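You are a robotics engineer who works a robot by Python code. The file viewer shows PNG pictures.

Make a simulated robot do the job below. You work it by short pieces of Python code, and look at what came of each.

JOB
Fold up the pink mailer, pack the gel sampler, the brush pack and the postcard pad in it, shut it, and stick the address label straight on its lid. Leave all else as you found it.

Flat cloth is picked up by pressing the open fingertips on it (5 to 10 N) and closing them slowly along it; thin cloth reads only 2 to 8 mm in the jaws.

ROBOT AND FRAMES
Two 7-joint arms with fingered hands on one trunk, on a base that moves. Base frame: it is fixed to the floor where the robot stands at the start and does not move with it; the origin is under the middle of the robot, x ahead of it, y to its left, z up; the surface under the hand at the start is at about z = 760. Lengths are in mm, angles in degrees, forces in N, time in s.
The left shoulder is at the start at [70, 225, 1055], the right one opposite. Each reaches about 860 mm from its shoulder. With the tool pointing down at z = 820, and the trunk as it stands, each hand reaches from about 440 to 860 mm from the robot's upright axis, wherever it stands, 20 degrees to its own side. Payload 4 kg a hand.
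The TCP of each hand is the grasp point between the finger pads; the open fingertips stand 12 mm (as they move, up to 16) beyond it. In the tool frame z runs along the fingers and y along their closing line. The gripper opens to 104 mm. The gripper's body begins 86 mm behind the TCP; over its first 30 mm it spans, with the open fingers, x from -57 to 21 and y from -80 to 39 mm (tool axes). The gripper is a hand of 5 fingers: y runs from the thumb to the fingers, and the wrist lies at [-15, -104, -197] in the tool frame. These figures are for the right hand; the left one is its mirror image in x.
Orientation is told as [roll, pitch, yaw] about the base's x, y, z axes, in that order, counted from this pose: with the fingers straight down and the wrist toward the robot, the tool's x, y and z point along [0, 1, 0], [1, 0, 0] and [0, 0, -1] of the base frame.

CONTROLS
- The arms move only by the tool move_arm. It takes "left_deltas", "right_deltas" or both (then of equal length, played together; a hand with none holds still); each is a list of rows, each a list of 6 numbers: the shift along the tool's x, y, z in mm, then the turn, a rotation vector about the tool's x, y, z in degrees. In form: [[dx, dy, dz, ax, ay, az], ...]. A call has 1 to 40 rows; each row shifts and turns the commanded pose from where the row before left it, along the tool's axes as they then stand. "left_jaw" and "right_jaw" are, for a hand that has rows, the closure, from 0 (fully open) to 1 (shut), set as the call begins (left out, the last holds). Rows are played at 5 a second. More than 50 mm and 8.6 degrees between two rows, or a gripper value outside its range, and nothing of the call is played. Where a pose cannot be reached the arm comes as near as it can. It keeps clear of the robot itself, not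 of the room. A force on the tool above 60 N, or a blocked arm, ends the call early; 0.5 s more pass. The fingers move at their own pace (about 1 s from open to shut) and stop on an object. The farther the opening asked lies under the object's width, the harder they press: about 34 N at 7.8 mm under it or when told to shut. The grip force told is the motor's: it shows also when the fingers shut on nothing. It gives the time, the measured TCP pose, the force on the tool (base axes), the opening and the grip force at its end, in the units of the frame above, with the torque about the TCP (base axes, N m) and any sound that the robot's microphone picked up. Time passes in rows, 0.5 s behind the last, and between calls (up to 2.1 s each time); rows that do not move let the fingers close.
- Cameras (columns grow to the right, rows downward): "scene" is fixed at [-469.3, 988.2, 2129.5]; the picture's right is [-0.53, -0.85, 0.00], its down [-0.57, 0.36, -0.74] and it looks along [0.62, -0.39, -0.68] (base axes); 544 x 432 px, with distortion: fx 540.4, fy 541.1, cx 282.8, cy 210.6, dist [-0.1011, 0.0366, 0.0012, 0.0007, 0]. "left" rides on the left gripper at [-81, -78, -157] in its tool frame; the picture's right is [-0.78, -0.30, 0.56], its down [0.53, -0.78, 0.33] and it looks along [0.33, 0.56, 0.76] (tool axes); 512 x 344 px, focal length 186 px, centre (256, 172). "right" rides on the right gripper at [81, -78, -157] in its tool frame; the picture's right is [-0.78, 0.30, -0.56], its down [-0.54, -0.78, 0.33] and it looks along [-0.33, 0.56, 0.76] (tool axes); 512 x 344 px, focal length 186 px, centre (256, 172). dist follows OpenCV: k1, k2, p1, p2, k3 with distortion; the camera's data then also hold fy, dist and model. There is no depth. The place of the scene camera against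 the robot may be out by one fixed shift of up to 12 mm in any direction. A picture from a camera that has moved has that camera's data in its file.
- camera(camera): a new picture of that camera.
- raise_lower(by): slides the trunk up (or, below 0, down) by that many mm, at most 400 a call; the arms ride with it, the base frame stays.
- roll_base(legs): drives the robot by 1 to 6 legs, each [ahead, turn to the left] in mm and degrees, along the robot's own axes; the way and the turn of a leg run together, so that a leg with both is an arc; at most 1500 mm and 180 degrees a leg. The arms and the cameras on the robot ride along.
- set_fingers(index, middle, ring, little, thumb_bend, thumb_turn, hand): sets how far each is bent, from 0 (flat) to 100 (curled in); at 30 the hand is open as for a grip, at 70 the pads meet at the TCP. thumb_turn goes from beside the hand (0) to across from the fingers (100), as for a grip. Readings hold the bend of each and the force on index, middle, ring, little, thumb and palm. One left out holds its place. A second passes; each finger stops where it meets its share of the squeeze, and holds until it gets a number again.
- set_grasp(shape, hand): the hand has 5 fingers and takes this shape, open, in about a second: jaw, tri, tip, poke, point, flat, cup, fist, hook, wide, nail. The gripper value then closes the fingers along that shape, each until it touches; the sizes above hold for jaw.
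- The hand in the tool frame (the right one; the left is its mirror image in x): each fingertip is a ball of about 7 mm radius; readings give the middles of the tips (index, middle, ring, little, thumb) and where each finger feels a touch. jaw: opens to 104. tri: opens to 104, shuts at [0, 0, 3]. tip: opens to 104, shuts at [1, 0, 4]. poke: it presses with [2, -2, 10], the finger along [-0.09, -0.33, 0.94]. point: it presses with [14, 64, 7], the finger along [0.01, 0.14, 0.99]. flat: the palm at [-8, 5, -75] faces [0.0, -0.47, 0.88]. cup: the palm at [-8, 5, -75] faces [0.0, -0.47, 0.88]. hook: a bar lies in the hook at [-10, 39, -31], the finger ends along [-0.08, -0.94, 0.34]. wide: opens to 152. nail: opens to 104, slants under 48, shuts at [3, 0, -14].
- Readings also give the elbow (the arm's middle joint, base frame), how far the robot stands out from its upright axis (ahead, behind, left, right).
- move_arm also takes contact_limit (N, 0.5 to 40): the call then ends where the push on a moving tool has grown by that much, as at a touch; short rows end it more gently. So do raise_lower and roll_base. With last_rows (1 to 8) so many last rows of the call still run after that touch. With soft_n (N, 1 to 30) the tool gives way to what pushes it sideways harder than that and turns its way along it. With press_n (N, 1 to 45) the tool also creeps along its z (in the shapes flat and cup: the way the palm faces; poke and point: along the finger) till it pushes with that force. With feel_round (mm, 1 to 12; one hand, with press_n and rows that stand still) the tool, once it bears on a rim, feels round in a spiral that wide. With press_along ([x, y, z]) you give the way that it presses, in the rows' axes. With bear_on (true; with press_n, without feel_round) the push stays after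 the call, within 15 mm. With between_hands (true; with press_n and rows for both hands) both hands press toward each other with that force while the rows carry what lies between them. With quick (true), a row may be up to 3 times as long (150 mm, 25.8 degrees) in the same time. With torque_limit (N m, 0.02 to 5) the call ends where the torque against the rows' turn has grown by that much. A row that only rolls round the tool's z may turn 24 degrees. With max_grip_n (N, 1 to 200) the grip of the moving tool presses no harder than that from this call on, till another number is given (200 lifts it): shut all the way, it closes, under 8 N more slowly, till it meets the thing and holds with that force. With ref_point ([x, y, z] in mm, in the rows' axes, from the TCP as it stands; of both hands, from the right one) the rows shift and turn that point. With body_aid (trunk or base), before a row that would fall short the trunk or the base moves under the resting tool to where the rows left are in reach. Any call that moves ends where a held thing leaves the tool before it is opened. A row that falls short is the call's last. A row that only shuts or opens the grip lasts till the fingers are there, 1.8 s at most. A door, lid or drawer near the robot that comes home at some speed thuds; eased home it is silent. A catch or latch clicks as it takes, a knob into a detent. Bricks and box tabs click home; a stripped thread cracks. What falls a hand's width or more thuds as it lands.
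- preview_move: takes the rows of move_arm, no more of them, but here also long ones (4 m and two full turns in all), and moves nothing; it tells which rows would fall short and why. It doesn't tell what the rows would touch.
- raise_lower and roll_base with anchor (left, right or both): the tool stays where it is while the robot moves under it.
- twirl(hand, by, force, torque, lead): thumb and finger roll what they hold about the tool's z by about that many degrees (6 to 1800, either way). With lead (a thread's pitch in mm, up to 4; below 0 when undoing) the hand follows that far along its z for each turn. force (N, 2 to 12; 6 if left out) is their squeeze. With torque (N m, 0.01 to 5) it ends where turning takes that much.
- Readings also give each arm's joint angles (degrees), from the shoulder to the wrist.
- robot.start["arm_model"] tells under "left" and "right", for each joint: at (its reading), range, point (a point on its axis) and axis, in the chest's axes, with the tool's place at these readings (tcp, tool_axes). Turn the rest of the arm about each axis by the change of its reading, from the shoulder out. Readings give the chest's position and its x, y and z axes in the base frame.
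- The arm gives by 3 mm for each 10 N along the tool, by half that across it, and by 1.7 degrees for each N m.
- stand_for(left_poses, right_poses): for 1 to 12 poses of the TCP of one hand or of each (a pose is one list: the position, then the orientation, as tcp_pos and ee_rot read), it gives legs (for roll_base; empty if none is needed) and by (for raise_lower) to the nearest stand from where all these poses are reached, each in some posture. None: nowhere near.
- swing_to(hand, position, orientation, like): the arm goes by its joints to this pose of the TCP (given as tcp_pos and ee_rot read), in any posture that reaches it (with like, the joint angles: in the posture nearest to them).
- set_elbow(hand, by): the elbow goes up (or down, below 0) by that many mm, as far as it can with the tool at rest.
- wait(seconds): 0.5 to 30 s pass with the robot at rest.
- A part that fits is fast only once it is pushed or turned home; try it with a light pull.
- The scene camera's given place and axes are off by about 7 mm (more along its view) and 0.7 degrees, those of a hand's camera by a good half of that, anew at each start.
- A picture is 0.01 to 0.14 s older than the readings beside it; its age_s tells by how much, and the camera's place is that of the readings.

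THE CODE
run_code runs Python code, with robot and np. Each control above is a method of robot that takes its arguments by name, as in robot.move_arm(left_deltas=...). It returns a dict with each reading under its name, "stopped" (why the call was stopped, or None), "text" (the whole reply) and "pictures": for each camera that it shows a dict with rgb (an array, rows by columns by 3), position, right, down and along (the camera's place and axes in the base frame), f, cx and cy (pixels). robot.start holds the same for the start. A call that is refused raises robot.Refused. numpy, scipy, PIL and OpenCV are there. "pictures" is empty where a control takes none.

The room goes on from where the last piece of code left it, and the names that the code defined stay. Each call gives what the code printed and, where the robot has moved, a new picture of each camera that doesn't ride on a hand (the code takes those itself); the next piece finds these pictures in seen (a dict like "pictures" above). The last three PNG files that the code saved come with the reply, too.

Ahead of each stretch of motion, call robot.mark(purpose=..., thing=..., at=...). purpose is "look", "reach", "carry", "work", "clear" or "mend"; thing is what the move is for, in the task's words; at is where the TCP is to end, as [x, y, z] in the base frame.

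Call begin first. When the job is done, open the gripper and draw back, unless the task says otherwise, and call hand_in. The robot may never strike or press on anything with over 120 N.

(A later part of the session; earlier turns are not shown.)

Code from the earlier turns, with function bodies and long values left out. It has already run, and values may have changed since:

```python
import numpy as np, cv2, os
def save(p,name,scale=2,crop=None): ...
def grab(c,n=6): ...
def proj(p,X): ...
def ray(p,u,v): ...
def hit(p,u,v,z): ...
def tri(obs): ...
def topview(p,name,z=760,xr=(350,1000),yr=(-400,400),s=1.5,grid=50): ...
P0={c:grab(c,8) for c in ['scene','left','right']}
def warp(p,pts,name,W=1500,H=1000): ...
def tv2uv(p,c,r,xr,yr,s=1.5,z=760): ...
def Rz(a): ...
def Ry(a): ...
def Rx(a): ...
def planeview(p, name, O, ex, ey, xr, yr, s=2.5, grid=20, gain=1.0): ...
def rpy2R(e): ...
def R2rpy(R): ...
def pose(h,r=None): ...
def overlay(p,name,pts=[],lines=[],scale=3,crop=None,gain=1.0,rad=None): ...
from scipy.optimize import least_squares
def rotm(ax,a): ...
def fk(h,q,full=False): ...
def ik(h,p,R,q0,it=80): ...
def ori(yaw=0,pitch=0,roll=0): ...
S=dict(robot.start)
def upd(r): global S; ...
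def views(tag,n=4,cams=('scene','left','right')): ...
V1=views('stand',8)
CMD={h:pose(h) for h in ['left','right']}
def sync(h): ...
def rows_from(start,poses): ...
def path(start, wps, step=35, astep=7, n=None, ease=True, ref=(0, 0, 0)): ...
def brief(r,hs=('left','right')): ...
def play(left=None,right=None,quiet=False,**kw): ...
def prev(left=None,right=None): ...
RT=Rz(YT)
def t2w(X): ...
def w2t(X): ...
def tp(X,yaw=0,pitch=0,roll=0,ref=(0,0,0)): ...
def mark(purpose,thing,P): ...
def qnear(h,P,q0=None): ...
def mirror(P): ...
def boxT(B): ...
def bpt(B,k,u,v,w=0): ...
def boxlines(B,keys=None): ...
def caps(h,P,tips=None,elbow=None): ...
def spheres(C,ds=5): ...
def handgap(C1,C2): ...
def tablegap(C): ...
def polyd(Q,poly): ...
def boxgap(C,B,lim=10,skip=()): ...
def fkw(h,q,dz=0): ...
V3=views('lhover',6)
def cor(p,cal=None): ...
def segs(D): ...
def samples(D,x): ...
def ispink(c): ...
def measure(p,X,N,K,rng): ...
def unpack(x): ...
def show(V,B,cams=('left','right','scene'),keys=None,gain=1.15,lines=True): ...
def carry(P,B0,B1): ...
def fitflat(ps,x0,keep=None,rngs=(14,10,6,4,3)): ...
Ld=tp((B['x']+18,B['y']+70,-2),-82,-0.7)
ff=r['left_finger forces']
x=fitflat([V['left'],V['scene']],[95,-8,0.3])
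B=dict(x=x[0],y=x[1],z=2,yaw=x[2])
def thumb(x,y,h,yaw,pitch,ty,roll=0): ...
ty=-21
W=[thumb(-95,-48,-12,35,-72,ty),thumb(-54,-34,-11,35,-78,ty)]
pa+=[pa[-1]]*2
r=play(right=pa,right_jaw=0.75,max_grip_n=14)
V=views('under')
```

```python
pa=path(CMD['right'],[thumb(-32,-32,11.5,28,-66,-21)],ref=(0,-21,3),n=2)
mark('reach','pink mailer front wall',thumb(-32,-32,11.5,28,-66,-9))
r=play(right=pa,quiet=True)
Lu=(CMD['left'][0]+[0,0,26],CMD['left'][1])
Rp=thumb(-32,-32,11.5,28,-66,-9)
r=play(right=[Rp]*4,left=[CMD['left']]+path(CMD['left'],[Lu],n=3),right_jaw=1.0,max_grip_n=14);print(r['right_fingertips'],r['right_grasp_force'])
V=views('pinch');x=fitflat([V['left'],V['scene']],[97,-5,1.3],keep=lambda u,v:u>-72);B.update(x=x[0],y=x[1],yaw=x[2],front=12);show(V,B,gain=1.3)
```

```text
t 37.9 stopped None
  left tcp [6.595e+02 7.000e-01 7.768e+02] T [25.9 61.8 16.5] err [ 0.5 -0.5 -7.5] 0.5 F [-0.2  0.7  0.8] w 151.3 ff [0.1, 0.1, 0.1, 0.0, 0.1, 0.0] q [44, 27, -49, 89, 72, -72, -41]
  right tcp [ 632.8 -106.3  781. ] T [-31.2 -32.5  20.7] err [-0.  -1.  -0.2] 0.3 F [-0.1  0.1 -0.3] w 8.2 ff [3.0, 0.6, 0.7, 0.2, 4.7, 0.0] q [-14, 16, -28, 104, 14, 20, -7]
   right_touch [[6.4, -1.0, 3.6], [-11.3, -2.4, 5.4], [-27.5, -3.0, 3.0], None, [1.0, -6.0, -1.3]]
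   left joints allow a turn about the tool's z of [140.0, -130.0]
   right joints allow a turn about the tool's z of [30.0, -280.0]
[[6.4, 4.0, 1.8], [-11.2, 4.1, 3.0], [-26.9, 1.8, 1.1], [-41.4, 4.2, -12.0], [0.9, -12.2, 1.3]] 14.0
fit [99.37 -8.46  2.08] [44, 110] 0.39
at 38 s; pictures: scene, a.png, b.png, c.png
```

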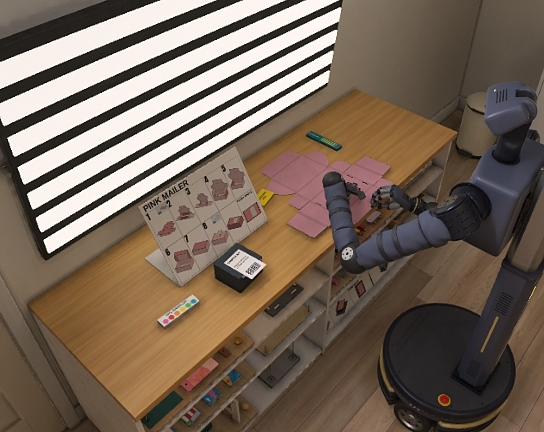

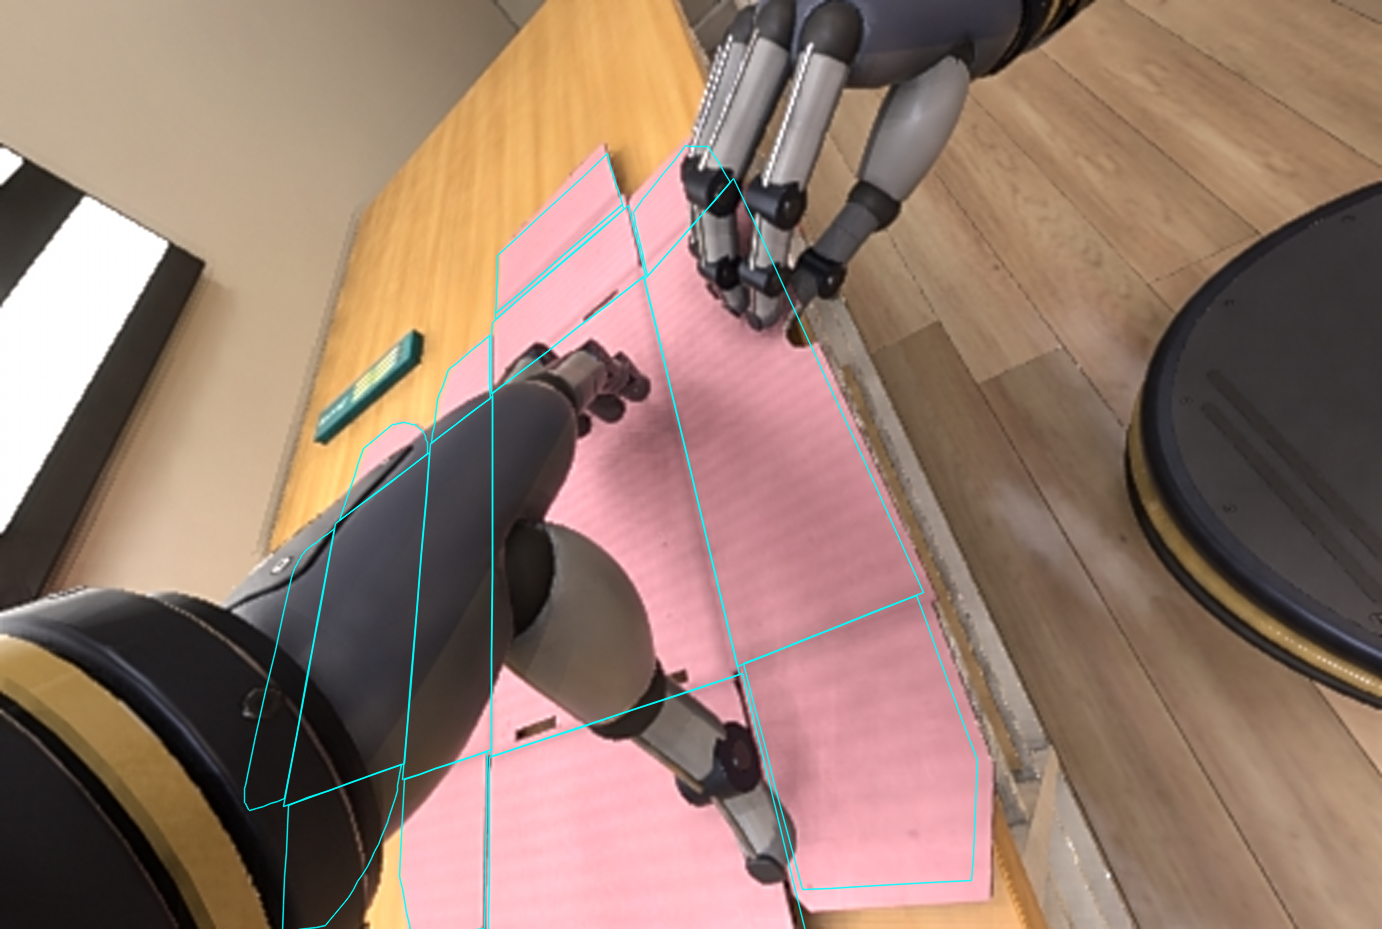

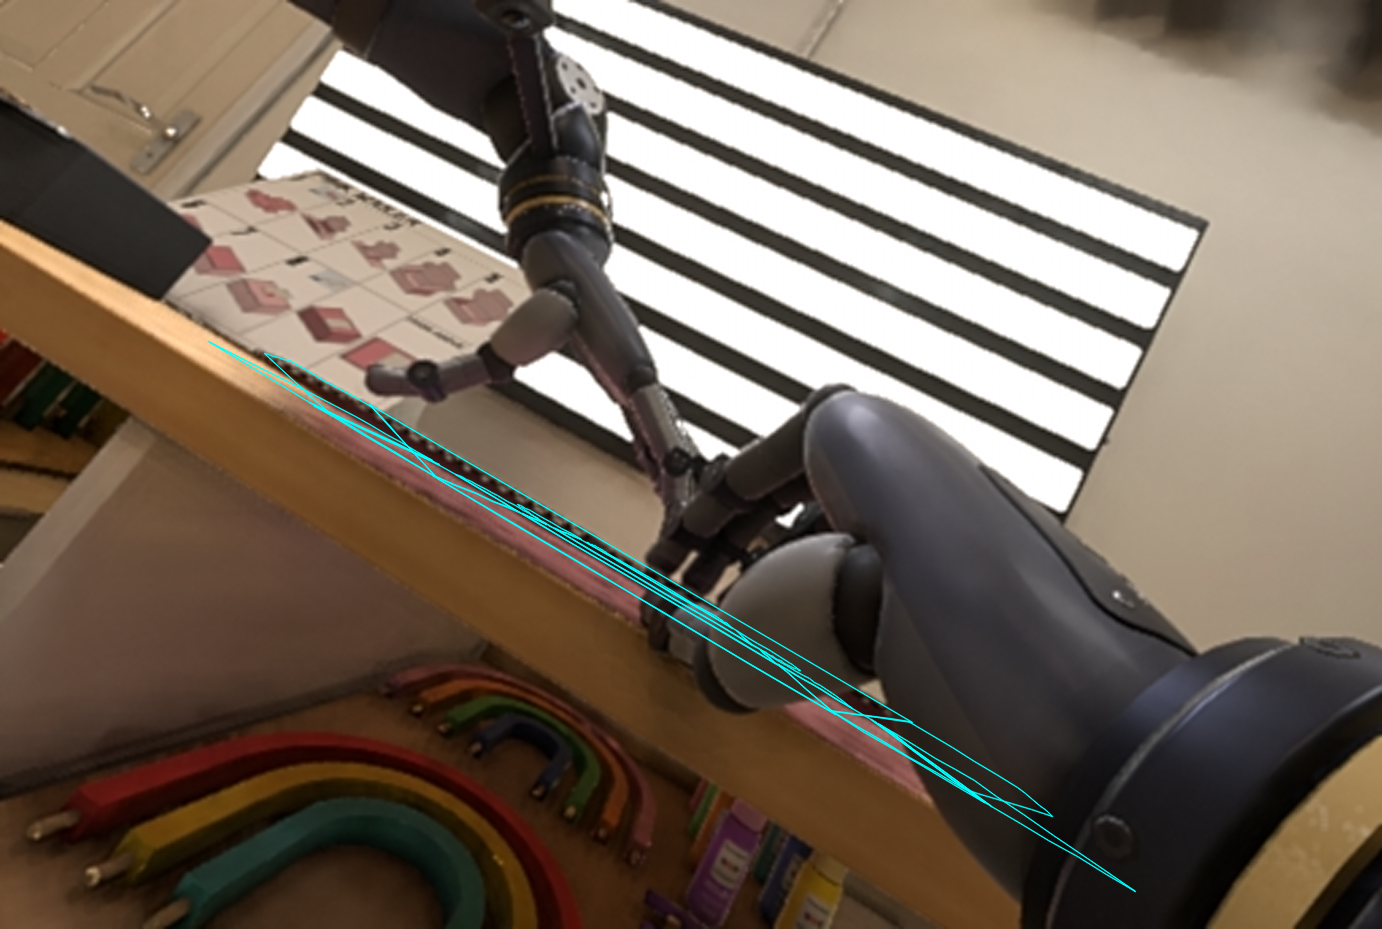

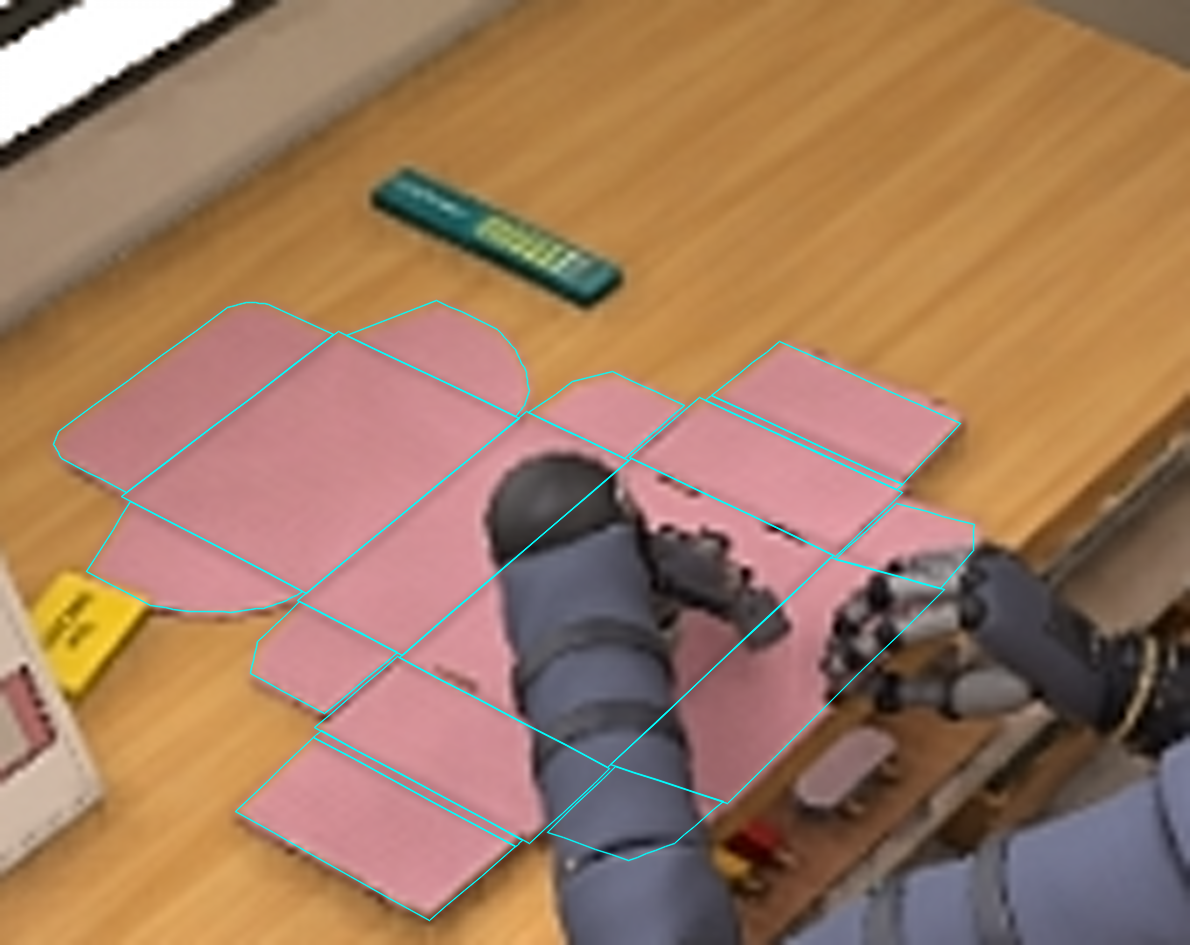

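```python
sync('left')
mark('reach','pink mailer lid',tp((120,280,90)))
r=upd(robot.set_grasp(shape='flat',hand='left'));print(r['left_fingertips'],r['left_bend'],r['right_finger forces'])
FLAT=np.array(r['left_fingertips']);IDX=FLAT[0]
V=views('flat');save(V['left'],'a.png',2.5);save(V['right'],'b.png',2.5)
planeview(cor(V1['left']),'c.png',t2w([0,0,0]),RT[:,0],RT[:,1],(-80,420),(50,750),s=2,grid=50,gain=1.3)
Lpre=tp((178,212,44),-65,-13,ref=IDX);print(qnear('left',Lpre));print(qnear('left',tp((212,128,42),-65,-13,ref=IDX)))
for c in ['left','scene']: pass
for nm,a,b in [('card top right',(P0['scene'],460/4+120,187/4+100),None)]: pass
```

```text
[[-11.9, 96.8, -25.5], [10.3, 105.0, -18.8], [32.6, 96.0, -23.1], [53.4, 74.3, -33.8], [-56.4, 49.0, -46.6]] [1.0, 1.0, 2.0, 2.0, 32.0, 5.0] [8.2, 1.8, 0.9, 0.1, 11.1, 0.1]
(array([ 49.12010457,  31.68154642, -29.49510445,  44.28374266,
        91.27053734, -72.83423717, -79.5877324 ]), np.float64(2.898457019905882e-13), np.float64(1.9897935918529732e-14), array([ 297.53820449,  389.70800017, -173.81744197]))
(array([ 53.54573888,  22.14538207, -32.4566186 ,  39.26584226,
        86.67697077, -67.68595193, -76.0061716 ]), np.float64(2.1457920056692358e-13), np.float64(2.278786812968979e-14), array([ 329.02861268,  339.21763967, -170.24235586]))
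at 39 s; pictures: scene, a.png, b.png, c.png
```

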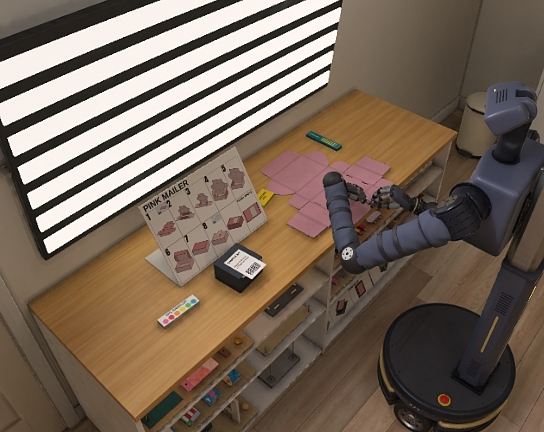

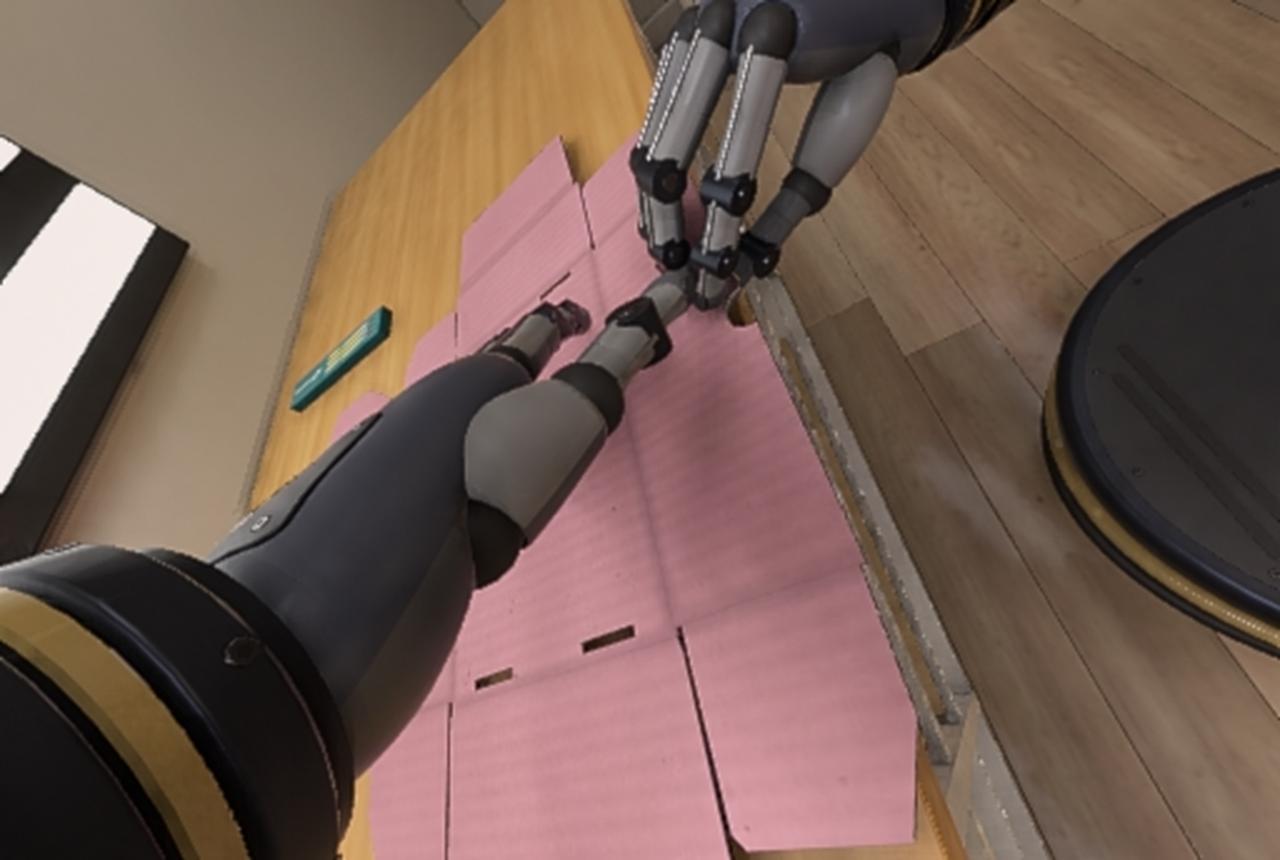

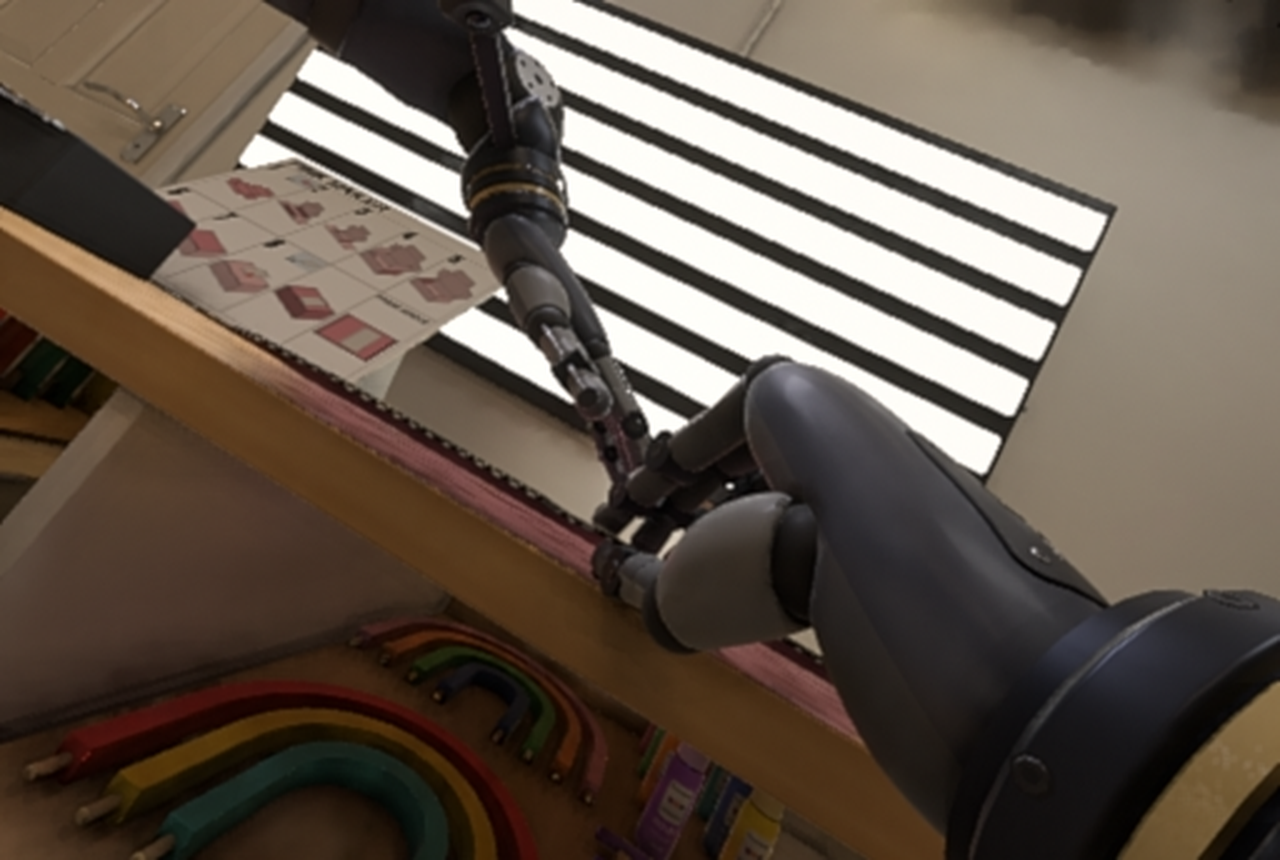

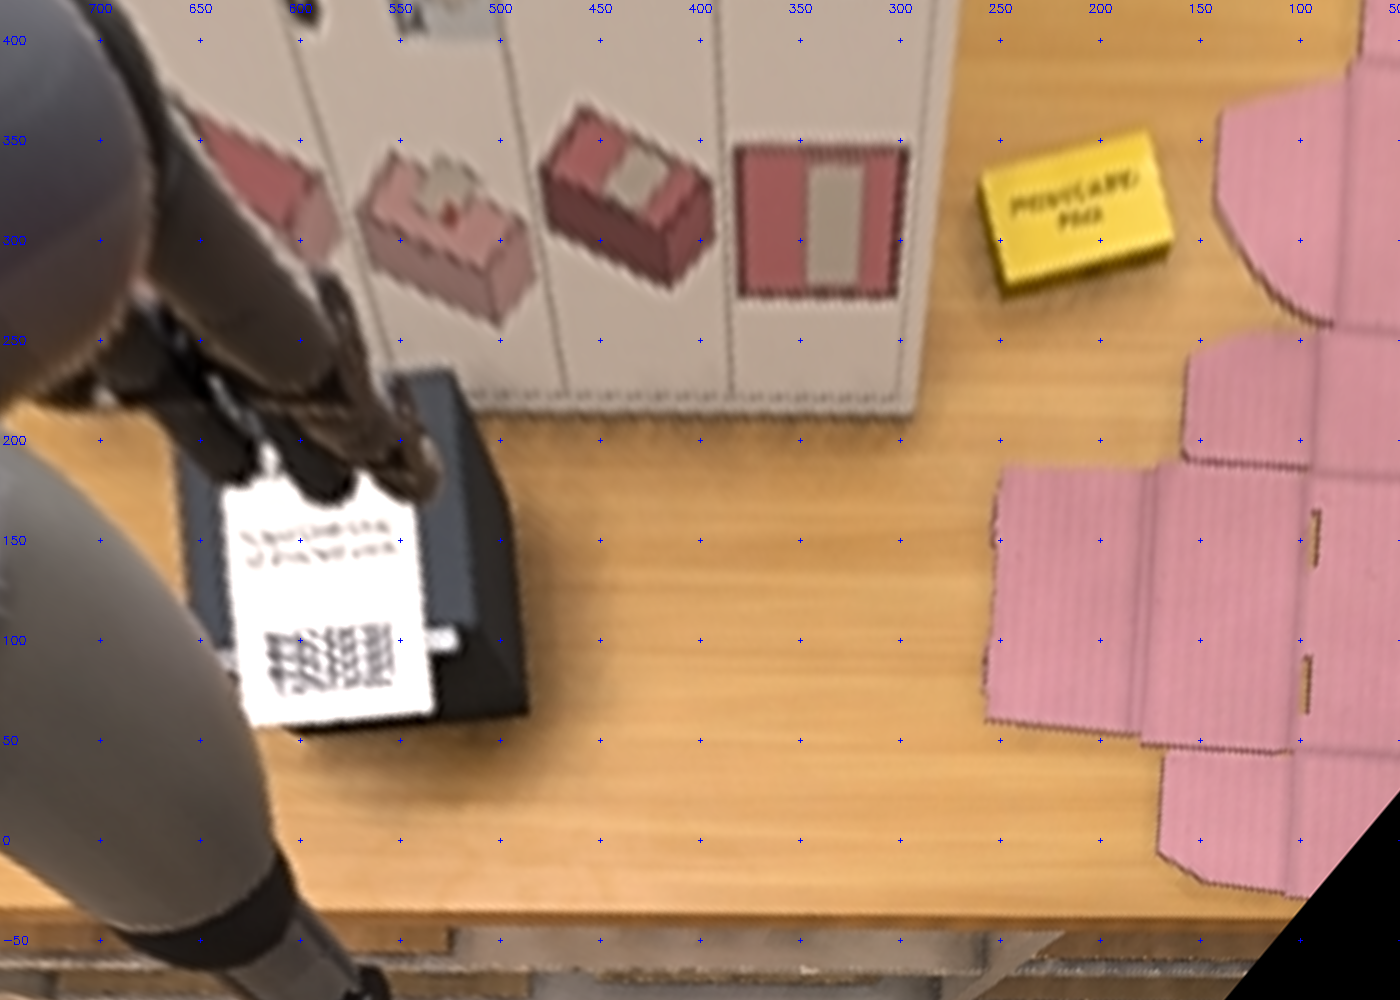

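```python
r=upd(robot.set_fingers(thumb_bend=90,thumb_turn=25,hand='left'));print(r['left_fingertips'],r['left_bend'],r['left_finger forces'])
V=views('tuck');save(V['left'],'a.png',2.5);save(V['right'],'b.png',2.5)
```

```text
[[-11.9, 96.8, -25.5], [10.6, 105.8, -19.0], [32.6, 97.7, -24.4], [54.2, 73.1, -33.3], [-48.1, 45.0, -46.6]] [1.0, 0.0, 0.0, 3.0, 89.0, 2.0] [0.1, 0.0, 0.0, 0.0, 0.0, 0.0]
at 40 s; pictures: scene, a.png, b.png
```

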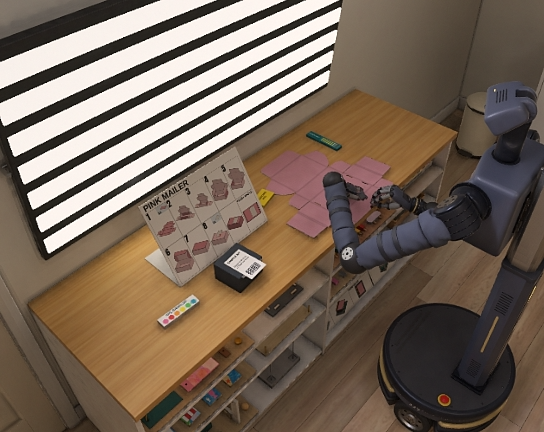

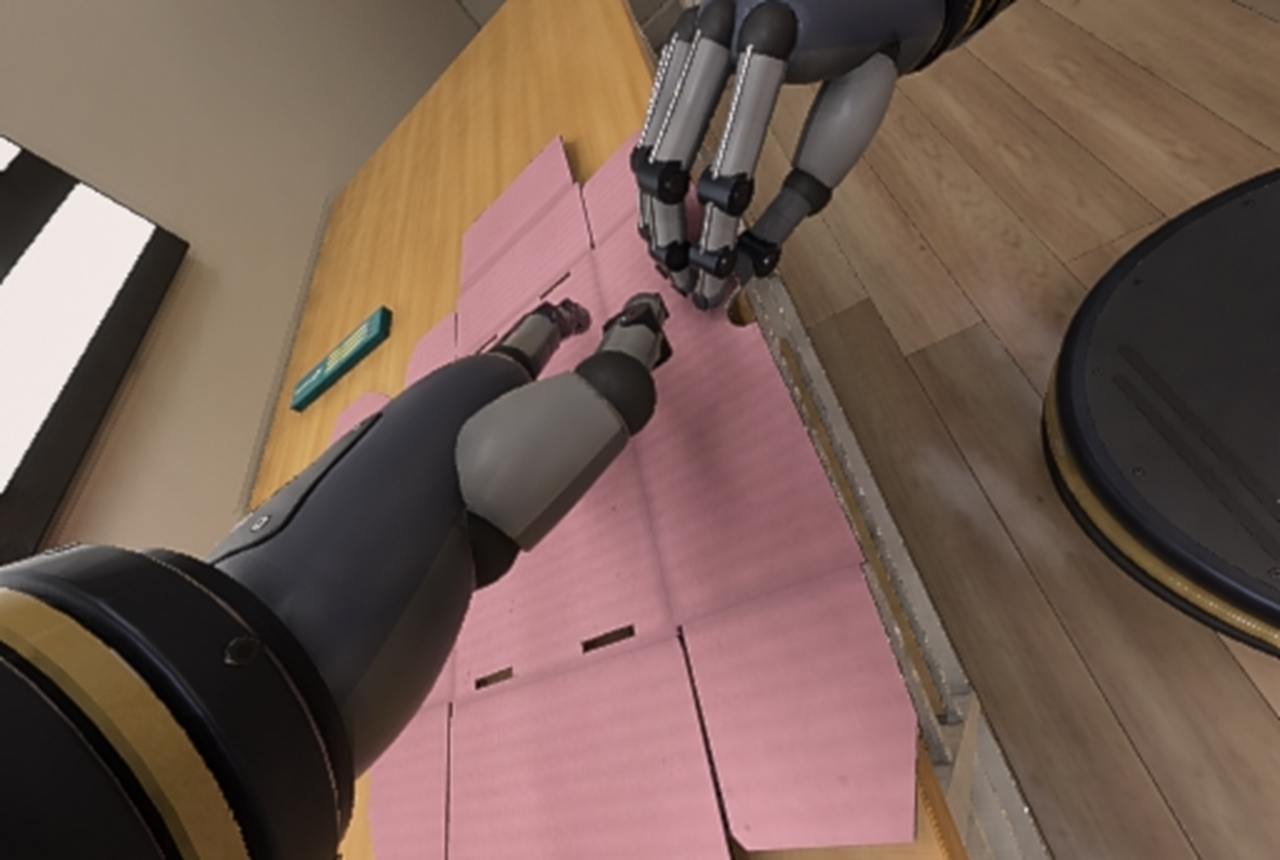

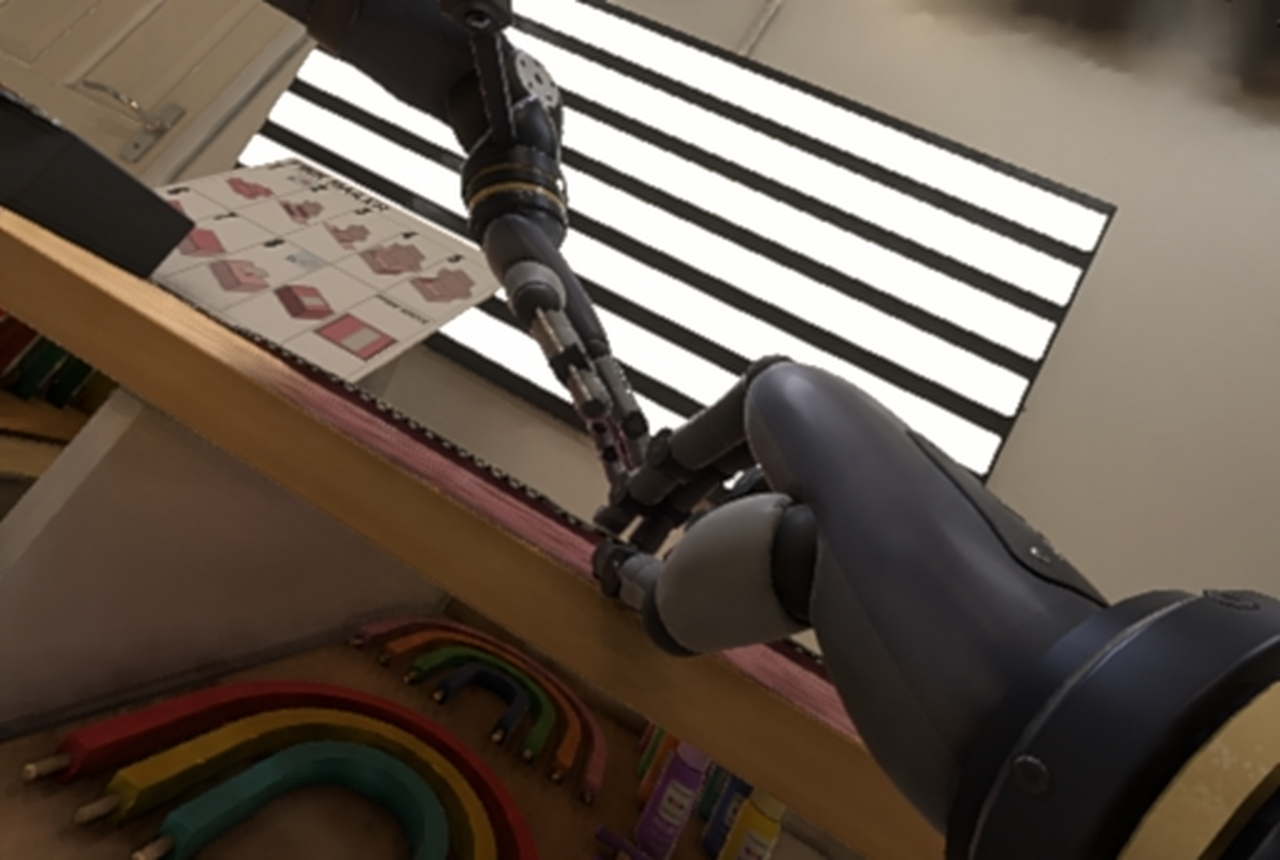

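```python
sync('left');FLAT=np.array(S['left_fingertips']);IDX=FLAT[0]
pin=np.array([0,-4,2.]);p0,Rr0=CMD['right'];X0=w2t(p0+Rr0@pin);print(X0)
def pinch(x,h,da,dy=0,dyaw=0):
    R=RT@Ry(-da)@Rz(dyaw)@RT.T@Rr0;return t2w([x,X0[1]+dy,h])-R@pin,R
pr=path(CMD['right'],[pinch(X0[0]-22,13,1,0,-.3),pinch(X0[0]-58,2,8,1,-1),pinch(X0[0]-80,0.5,10,1,-1.5)],n=9,ref=pin)
pr+=[pinch(-36.5-79.5*np.cos(np.radians(a)),1-79.5*np.sin(np.radians(a)),9+a,1,-1.5) for a in (3,7,11,14,15.5)]
Lpre=tp((190,205,44),-65,-13,ref=IDX)
pl=path(CMD['left'],[tp((85,60,75),-76,-6,ref=IDX),tp((150,175,70),-68,-11,ref=IDX),Lpre],n=12,ref=IDX)
prev(left=pl,right=pr)
for P in pl[::2]+[pl[-1]]: print(np.round(w2t(P[0])),tablegap(caps('left',P)),np.round([w2t(c[1]) for c in caps('left',P) if c[0] in('f3p','flange')]).tolist())
mark('work','pink mailer',pr[-1])
r=play(left=pl,right=pr)
B=dict(x=13,y=-8,z=16,yaw=0,pitch=-15.5)
V=views('tilt');show(V,B,gain=1.2)
```

```text
[-31.01097706 -31.47412718  16.47446393]
preview 14 rows: every row is in reach
left fingertips at the last pose, as now bent (base frame): [[773.0, 187.0, 802.0], [798.0, 195.0, 799.0], [808.0, 216.0, 802.0], [806.0, 250.0, 805.0], [710.0, 204.0, 812.0]]
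right fingertips at the last pose, as now bent (base frame): [[550.0, -122.0, 745.0], [562.0, -135.0, 748.0], [570.0, -149.0, 750.0], [571.0, -169.0, 755.0], [554.0, -129.0, 732.0]]
[30. 71. 21.] (np.float64(34.6), 'f1') [[73.0, 62.0, 101.0], [32.0, 145.0, 172.0]]
[ 52. 112.  36.] (np.float64(54.0), 'f1') [[95.0, 109.0, 117.0], [50.0, 193.0, 183.0]]
[ 77. 159.  39.] (np.float64(62.3), 'f1') [[119.0, 162.0, 120.0], [70.0, 247.0, 183.0]]
[ 99. 211.  34.] (np.float64(61.6), 'f1') [[141.0, 219.0, 116.0], [85.0, 303.0, 174.0]]
[124. 258.  28.] (np.float64(58.7), 'f1') [[163.0, 271.0, 109.0], [102.0, 353.0, 164.0]]
[155. 286.   5.] (np.float64(39.5), 'f1') [[193.0, 304.0, 87.0], [127.0, 384.0, 138.0]]
[163. 290.  -3.] (np.float64(32.5), 'f1') [[201.0, 309.0, 79.0], [134.0, 389.0, 130.0]]
t 43.4 stopped None
  left tcp [723.  261.3 756. ] T [163.7 292.   -4.3] err [ 0.3  1.7 -1.7] 0.3 F [-0.3  0.8  0.2] w 61.0 ff [0.0, 0.0, 0.0, 0.0, 0.0, 0.0] q [53, 29, -31, 38, 92, -73, -82]
  right tcp [ 552.4 -130.2  745.5] T [-115.1  -31.6  -14.8] err [ 0.  -1.   1.5] 0.5 F [-1.6 -1.5  1.1] w 1.4 ff [8.5, 3.4, 1.1, 0.1, 11.0, 0.0] q [-17, 13, -32, 82, 4, 64, -14]
   right_touch [[6.3, -2.0, 4.7], [-11.3, -3.4, 4.5], [-26.6, -5.1, 2.0], None, [0.5, -7.0, 0.1]]
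   left joints allow a turn about the tool's z of [10.0, -180.0]
   right joints allow a turn about the tool's z of [100.0, -270.0]
at 43 s; pictures: scene, a.png, b.png, c.png
```

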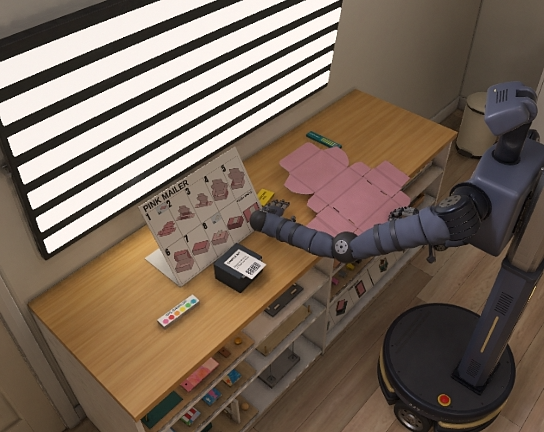

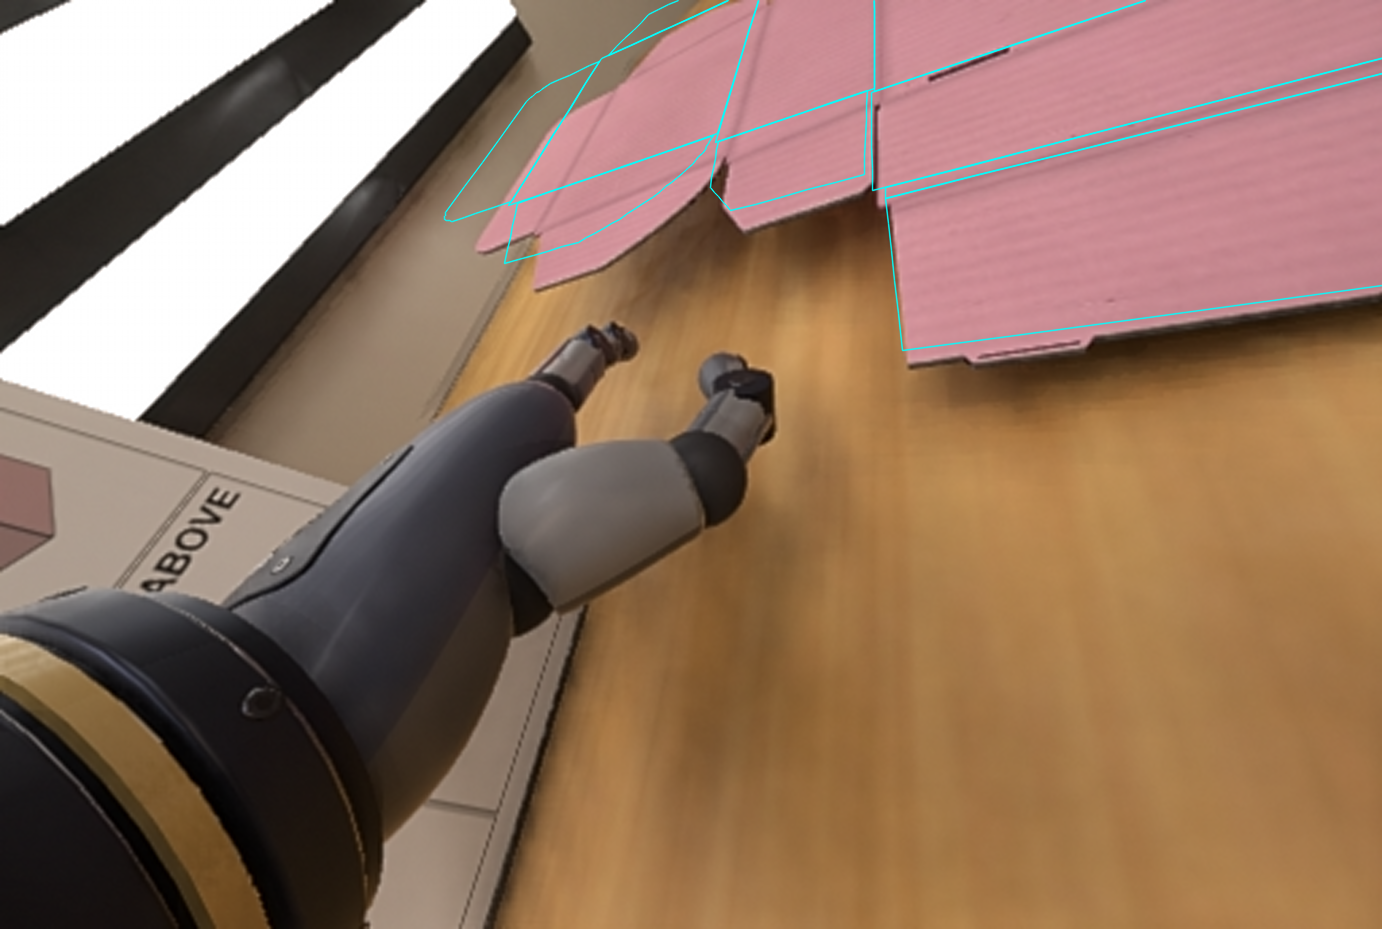

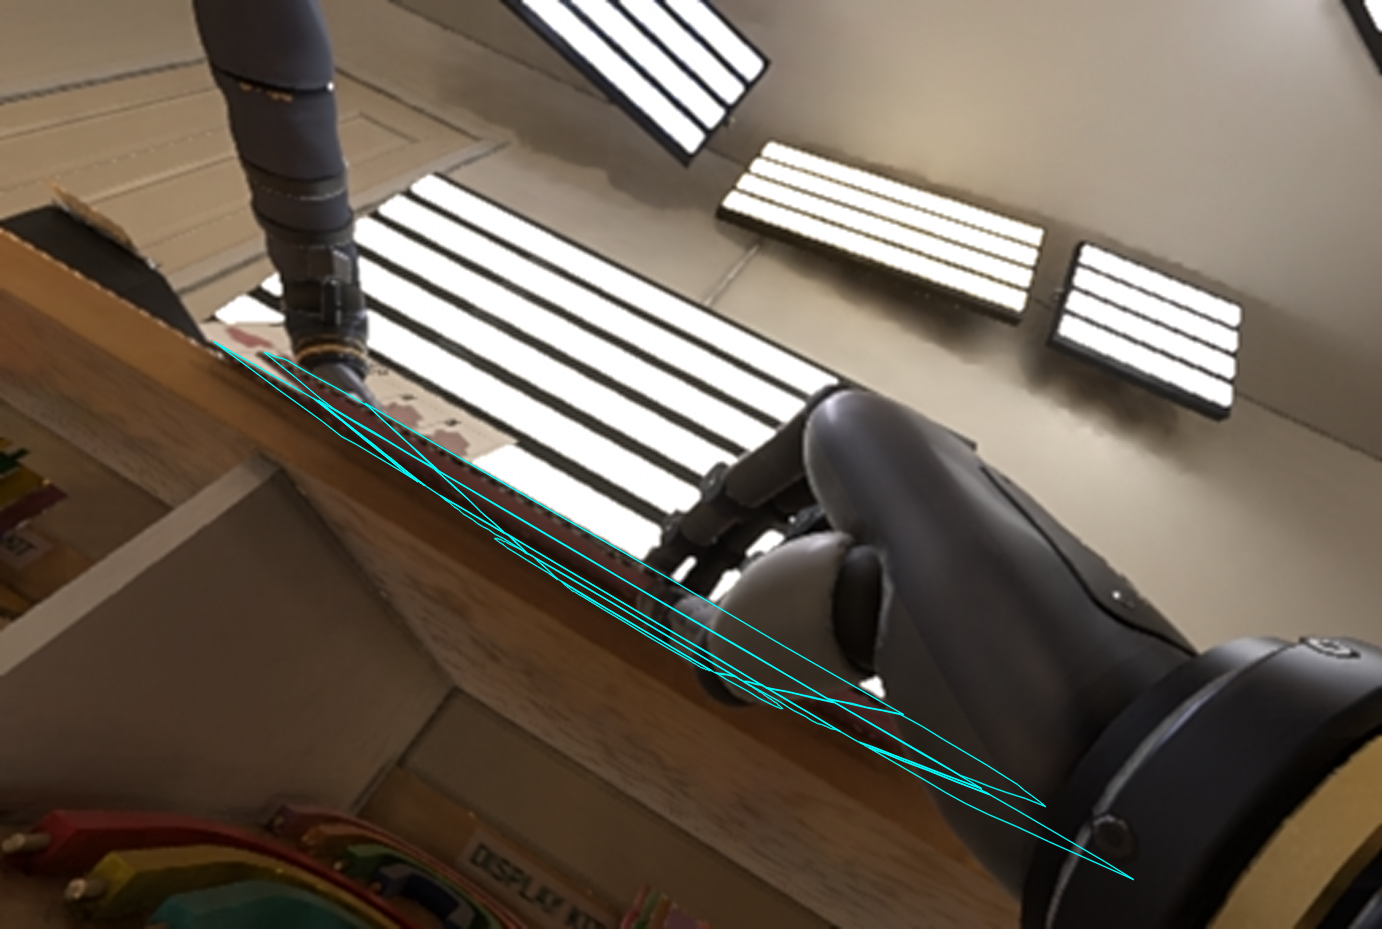

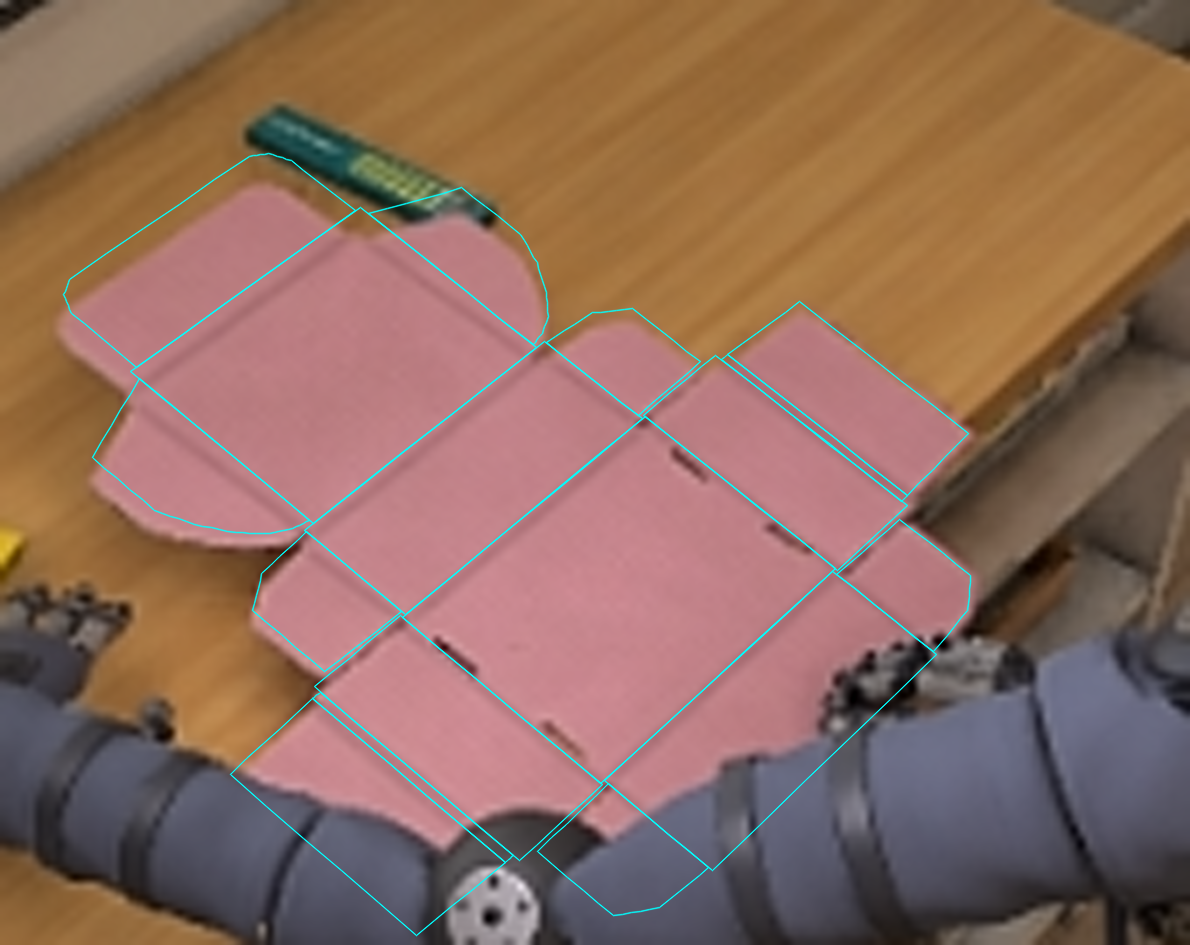

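```python
def show(V,B,cams=('left','right','scene'),keys=None,gain=1.15,lines=True):
    for c,n in zip(cams,['a.png','b.png','c.png']):
        L=boxlines(B,keys) if lines else []
        if c=='scene':
            u,v=proj(cor(V[c]),t2w([B['x']+20,B['y'],70])).astype(int);V[c]['disp']=(u-85,v-70,7);overlay(cor(V[c]),n,lines=L,scale=7,crop=(u-85,v-70,u+85,v+65),gain=gain)
        else: V[c]['disp']=(0,0,2.7);overlay(cor(V[c]),n,lines=L,scale=2.7,gain=gain)
def px(p,a,b): x0,y0,s=p['disp'];return np.array([(a+.5)/s-.5+x0,(b+.5)/s-.5+y0])
def fitpts(V,B,free,obs,prior=0.02):
    B=dict(B);x0=np.array([B.get(k,0) for k in free],float);C={c:cor(V[c]) for c in set(o[0] for o in obs)}
    def res(x):
        B.update(zip(free,x));T=boxT(B)
        return np.concatenate([proj(C[c],T[k][1]+T[k][0]@np.array([u,v,0.]))-px(V[c],a,b) for c,k,u,v,a,b in obs]+[(x-x0)*prior])
    s=least_squares(res,x0,loss='soft_l1');res(s.x)
    print({k:round(float(B[k]),1) for k in free},'res',np.round(s.fun[:2*len(obs)],1).tolist());return B
u,v=proj(cor(V['scene']),t2w([B['x']+20,B['y'],70])).astype(int);V['scene']['disp']=(u-85,v-70,7);V['left']['disp']=V['right']['disp']=(0,0,2.7)
B=fitpts(V,B,['x','y','z','yaw','pitch','back','lid'],[('left','wingL',248,165,536,289),('left','wingL',202,165,601,268),('left','earBL',124,174,746,230),('left','earBL',73,174,869,186),('left','innerL',63,263.5,909,365),('left','sideL',70.3,186,879,206),
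('scene','base',69,112,403,621),('scene','base',69,-112,645,421),('scene','base',-69,-112,838,570),('scene','base',-69,112,612,787),('scene','innerR',63,-263.5,803,315),('scene','innerR',-63,-263.5,973,438),('scene','wingL',248,165,90,482),('scene','lid',275.5,-102,362,236)])
for k,u,v in [('wingL',248,165),('wingL',202,165),('wingL',210,135),('earBL',124,174),('innerL',63,263)]: print(k,np.round(w2t(bpt(B,k,u,v)),1))
print(S['left_fingertips'],S['left_bend']);print(np.round(w2t(pose('left')[0]+np.array(S['left_fingertips'])@pose('left')[1].T)))
```

```text
{'x': 10.9, 'y': -9.0, 'z': 11.8, 'yaw': -0.4, 'pitch': -13.0, 'back': -1.8, 'lid': -0.2} res [-0.5, 0.5, 0.3, -0.3, -0.7, 0.2, 0.9, 1.0, -0.2, -0.8, 0.1, -0.3, 0.2, 0.6, 0.3, 0.8, 0.3, 0.4, -1.0, -0.3, 0.0, -0.5, 0.3, -0.0, 0.1, -0.0, -0.5, -0.1]
wingL [255.  154.2  61.8]
wingL [209.8 154.6  53. ]
wingL [217.5 124.5  54.5]
earBL [133.3 164.1  38. ]
innerL [ 74.2 253.6  25.9]
[[-11.9, 96.8, -25.5], [10.6, 105.8, -19.0], [32.6, 97.7, -24.4], [54.2, 73.1, -33.3], [-49.3, 32.4, -40.1]] [0.0, 0.0, 0.0, 4.0, 92.0, 25.0]
[[190. 207.  42.]
 [215. 207.  38.]
 [231. 224.  41.]
 [240. 257.  44.]
 [129. 251.  42.]]
at 43 s; pictures: none, as the robot has not moved
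```

```python
FLAT=np.array(S['left_fingertips']);IDX=FLAT[0]
Lin=tp((216,122,29),-65,-14,ref=IDX)
pl=path(CMD['left'],[tp((198,185,30),-65,-14,ref=IDX),Lin],step=20,ref=IDX)
for P in pl: print(boxgap(caps('left',P),B,12))
mark('reach','pink mailer lid',Lin)
r=play(left=pl)
def lean(X,yaw,ln,pitch=0,ref=(0,0,0)):
    R=RT@Ry(-ln)@ori(yaw,pitch);return t2w(X)-R@np.array(ref,float),R
OPEN=[[6,59,3],[-11,59,4],[-28,60,0],[-43,57,-19],[0,-60,2]]
Rh=lean((8,-42,32),90,30,-1.8,ref=(3,0,3))
p,R_=CMD['right']
W=[(p+RT@[-42,-18,-2],R_),tp((-178,-75,62),42,-58),lean((-75,-55,75),75,35,-10),Rh]
pr=path(CMD['right'],W,step=40,astep=7.5);prev(right=pr)
q=S['right_joint angles']
for P in pr[::2]+[pr[-1]]:
    q,e1,e2,el=qnear('right',P,q);C=caps('right',P,OPEN,fkw('right',q)[1]);print(np.round(q),round(e1),tablegap(C),boxgap(C,B,12))
```

```text
wingL/f0:9.9
wingL/f0:5.2 wingL/f0p:9.1 wingL/f1:10.6 wingL/f1p:10.7
wingL/f0p:2.5 wingL/f0:2.9 wingL/f1p:5.7 wingL/f1:7.8
t 45.3 stopped None
  left tcp [773.2 189.1 739.5] T [190.3 208.1 -20.8] err [ 0.6  1.6 -1.6] 0.3 F [ 0.2  0.  -0.7] w 60.1 ff [0.1, 0.1, 0.0, 0.0, 0.0, 0.1] q [55, 19, -33, 32, 88, -66, -81]
  right tcp [ 552.9 -130.2  745.1] T [-114.6  -31.7  -15.2] err [ 0.5 -1.2  1.1] 0.5 F [-0.1  1.7  1.6] w 1.4 ff [8.8, 3.8, 1.2, 0.0, 11.2, 0.0] q [-16, 13, -32, 82, 4, 64, -14]
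   right_touch [[4.7, -3.4, 3.8], [-10.1, -4.3, 4.0], [-28.4, -4.1, 2.4], None, [1.2, -7.6, -0.3]]
   left joints allow a turn about the tool's z of [0.0, -160.0]
preview 18 rows: every row is in reach
right fingertips at the last pose, as now bent (base frame): [[673.0, -103.0, 793.0], [684.0, -100.0, 800.0], [698.0, -96.0, 810.0], [703.0, -93.0, 829.0], [678.0, -115.0, 795.0]]
[-16.  19. -40.  83.  13.  66. -22.] 0 (np.float64(83.6), 'thumb') 
[-19.  30. -46.  94.  23.  61. -27.] 0 (np.float64(116.5), 'f2') 
[-19.  46. -51. 114.  42.  46. -35.] 0 (np.float64(132.7), 'f2') 
[-15.  58. -52. 129.  65.  33. -45.] 0 (np.float64(143.4), 'f2') 
[-12.  61. -50. 135.  85.  21. -69.] 0 (np.float64(142.7), 'f2') 
[  28.   67.  -84.  138.  121.   27. -100.] 0 (np.float64(118.3), 'thumb') 
[  71.   60. -118.  137.  144.   34. -113.] 0 (np.float64(85.1), 'thumb') 
[ 100.   42. -140.  132.  156.   36. -107.] 0 (np.float64(58.8), 'thumb') 
[ 109.   25. -146.  116.  156.   22.  -93.] 12 (np.float64(31.1), 'thumb') 
[ 109.   22. -146.  112.  154.   18.  -90.] 20 (np.float64(24.9), 'f0')
at 45 s; pictures: scene
```

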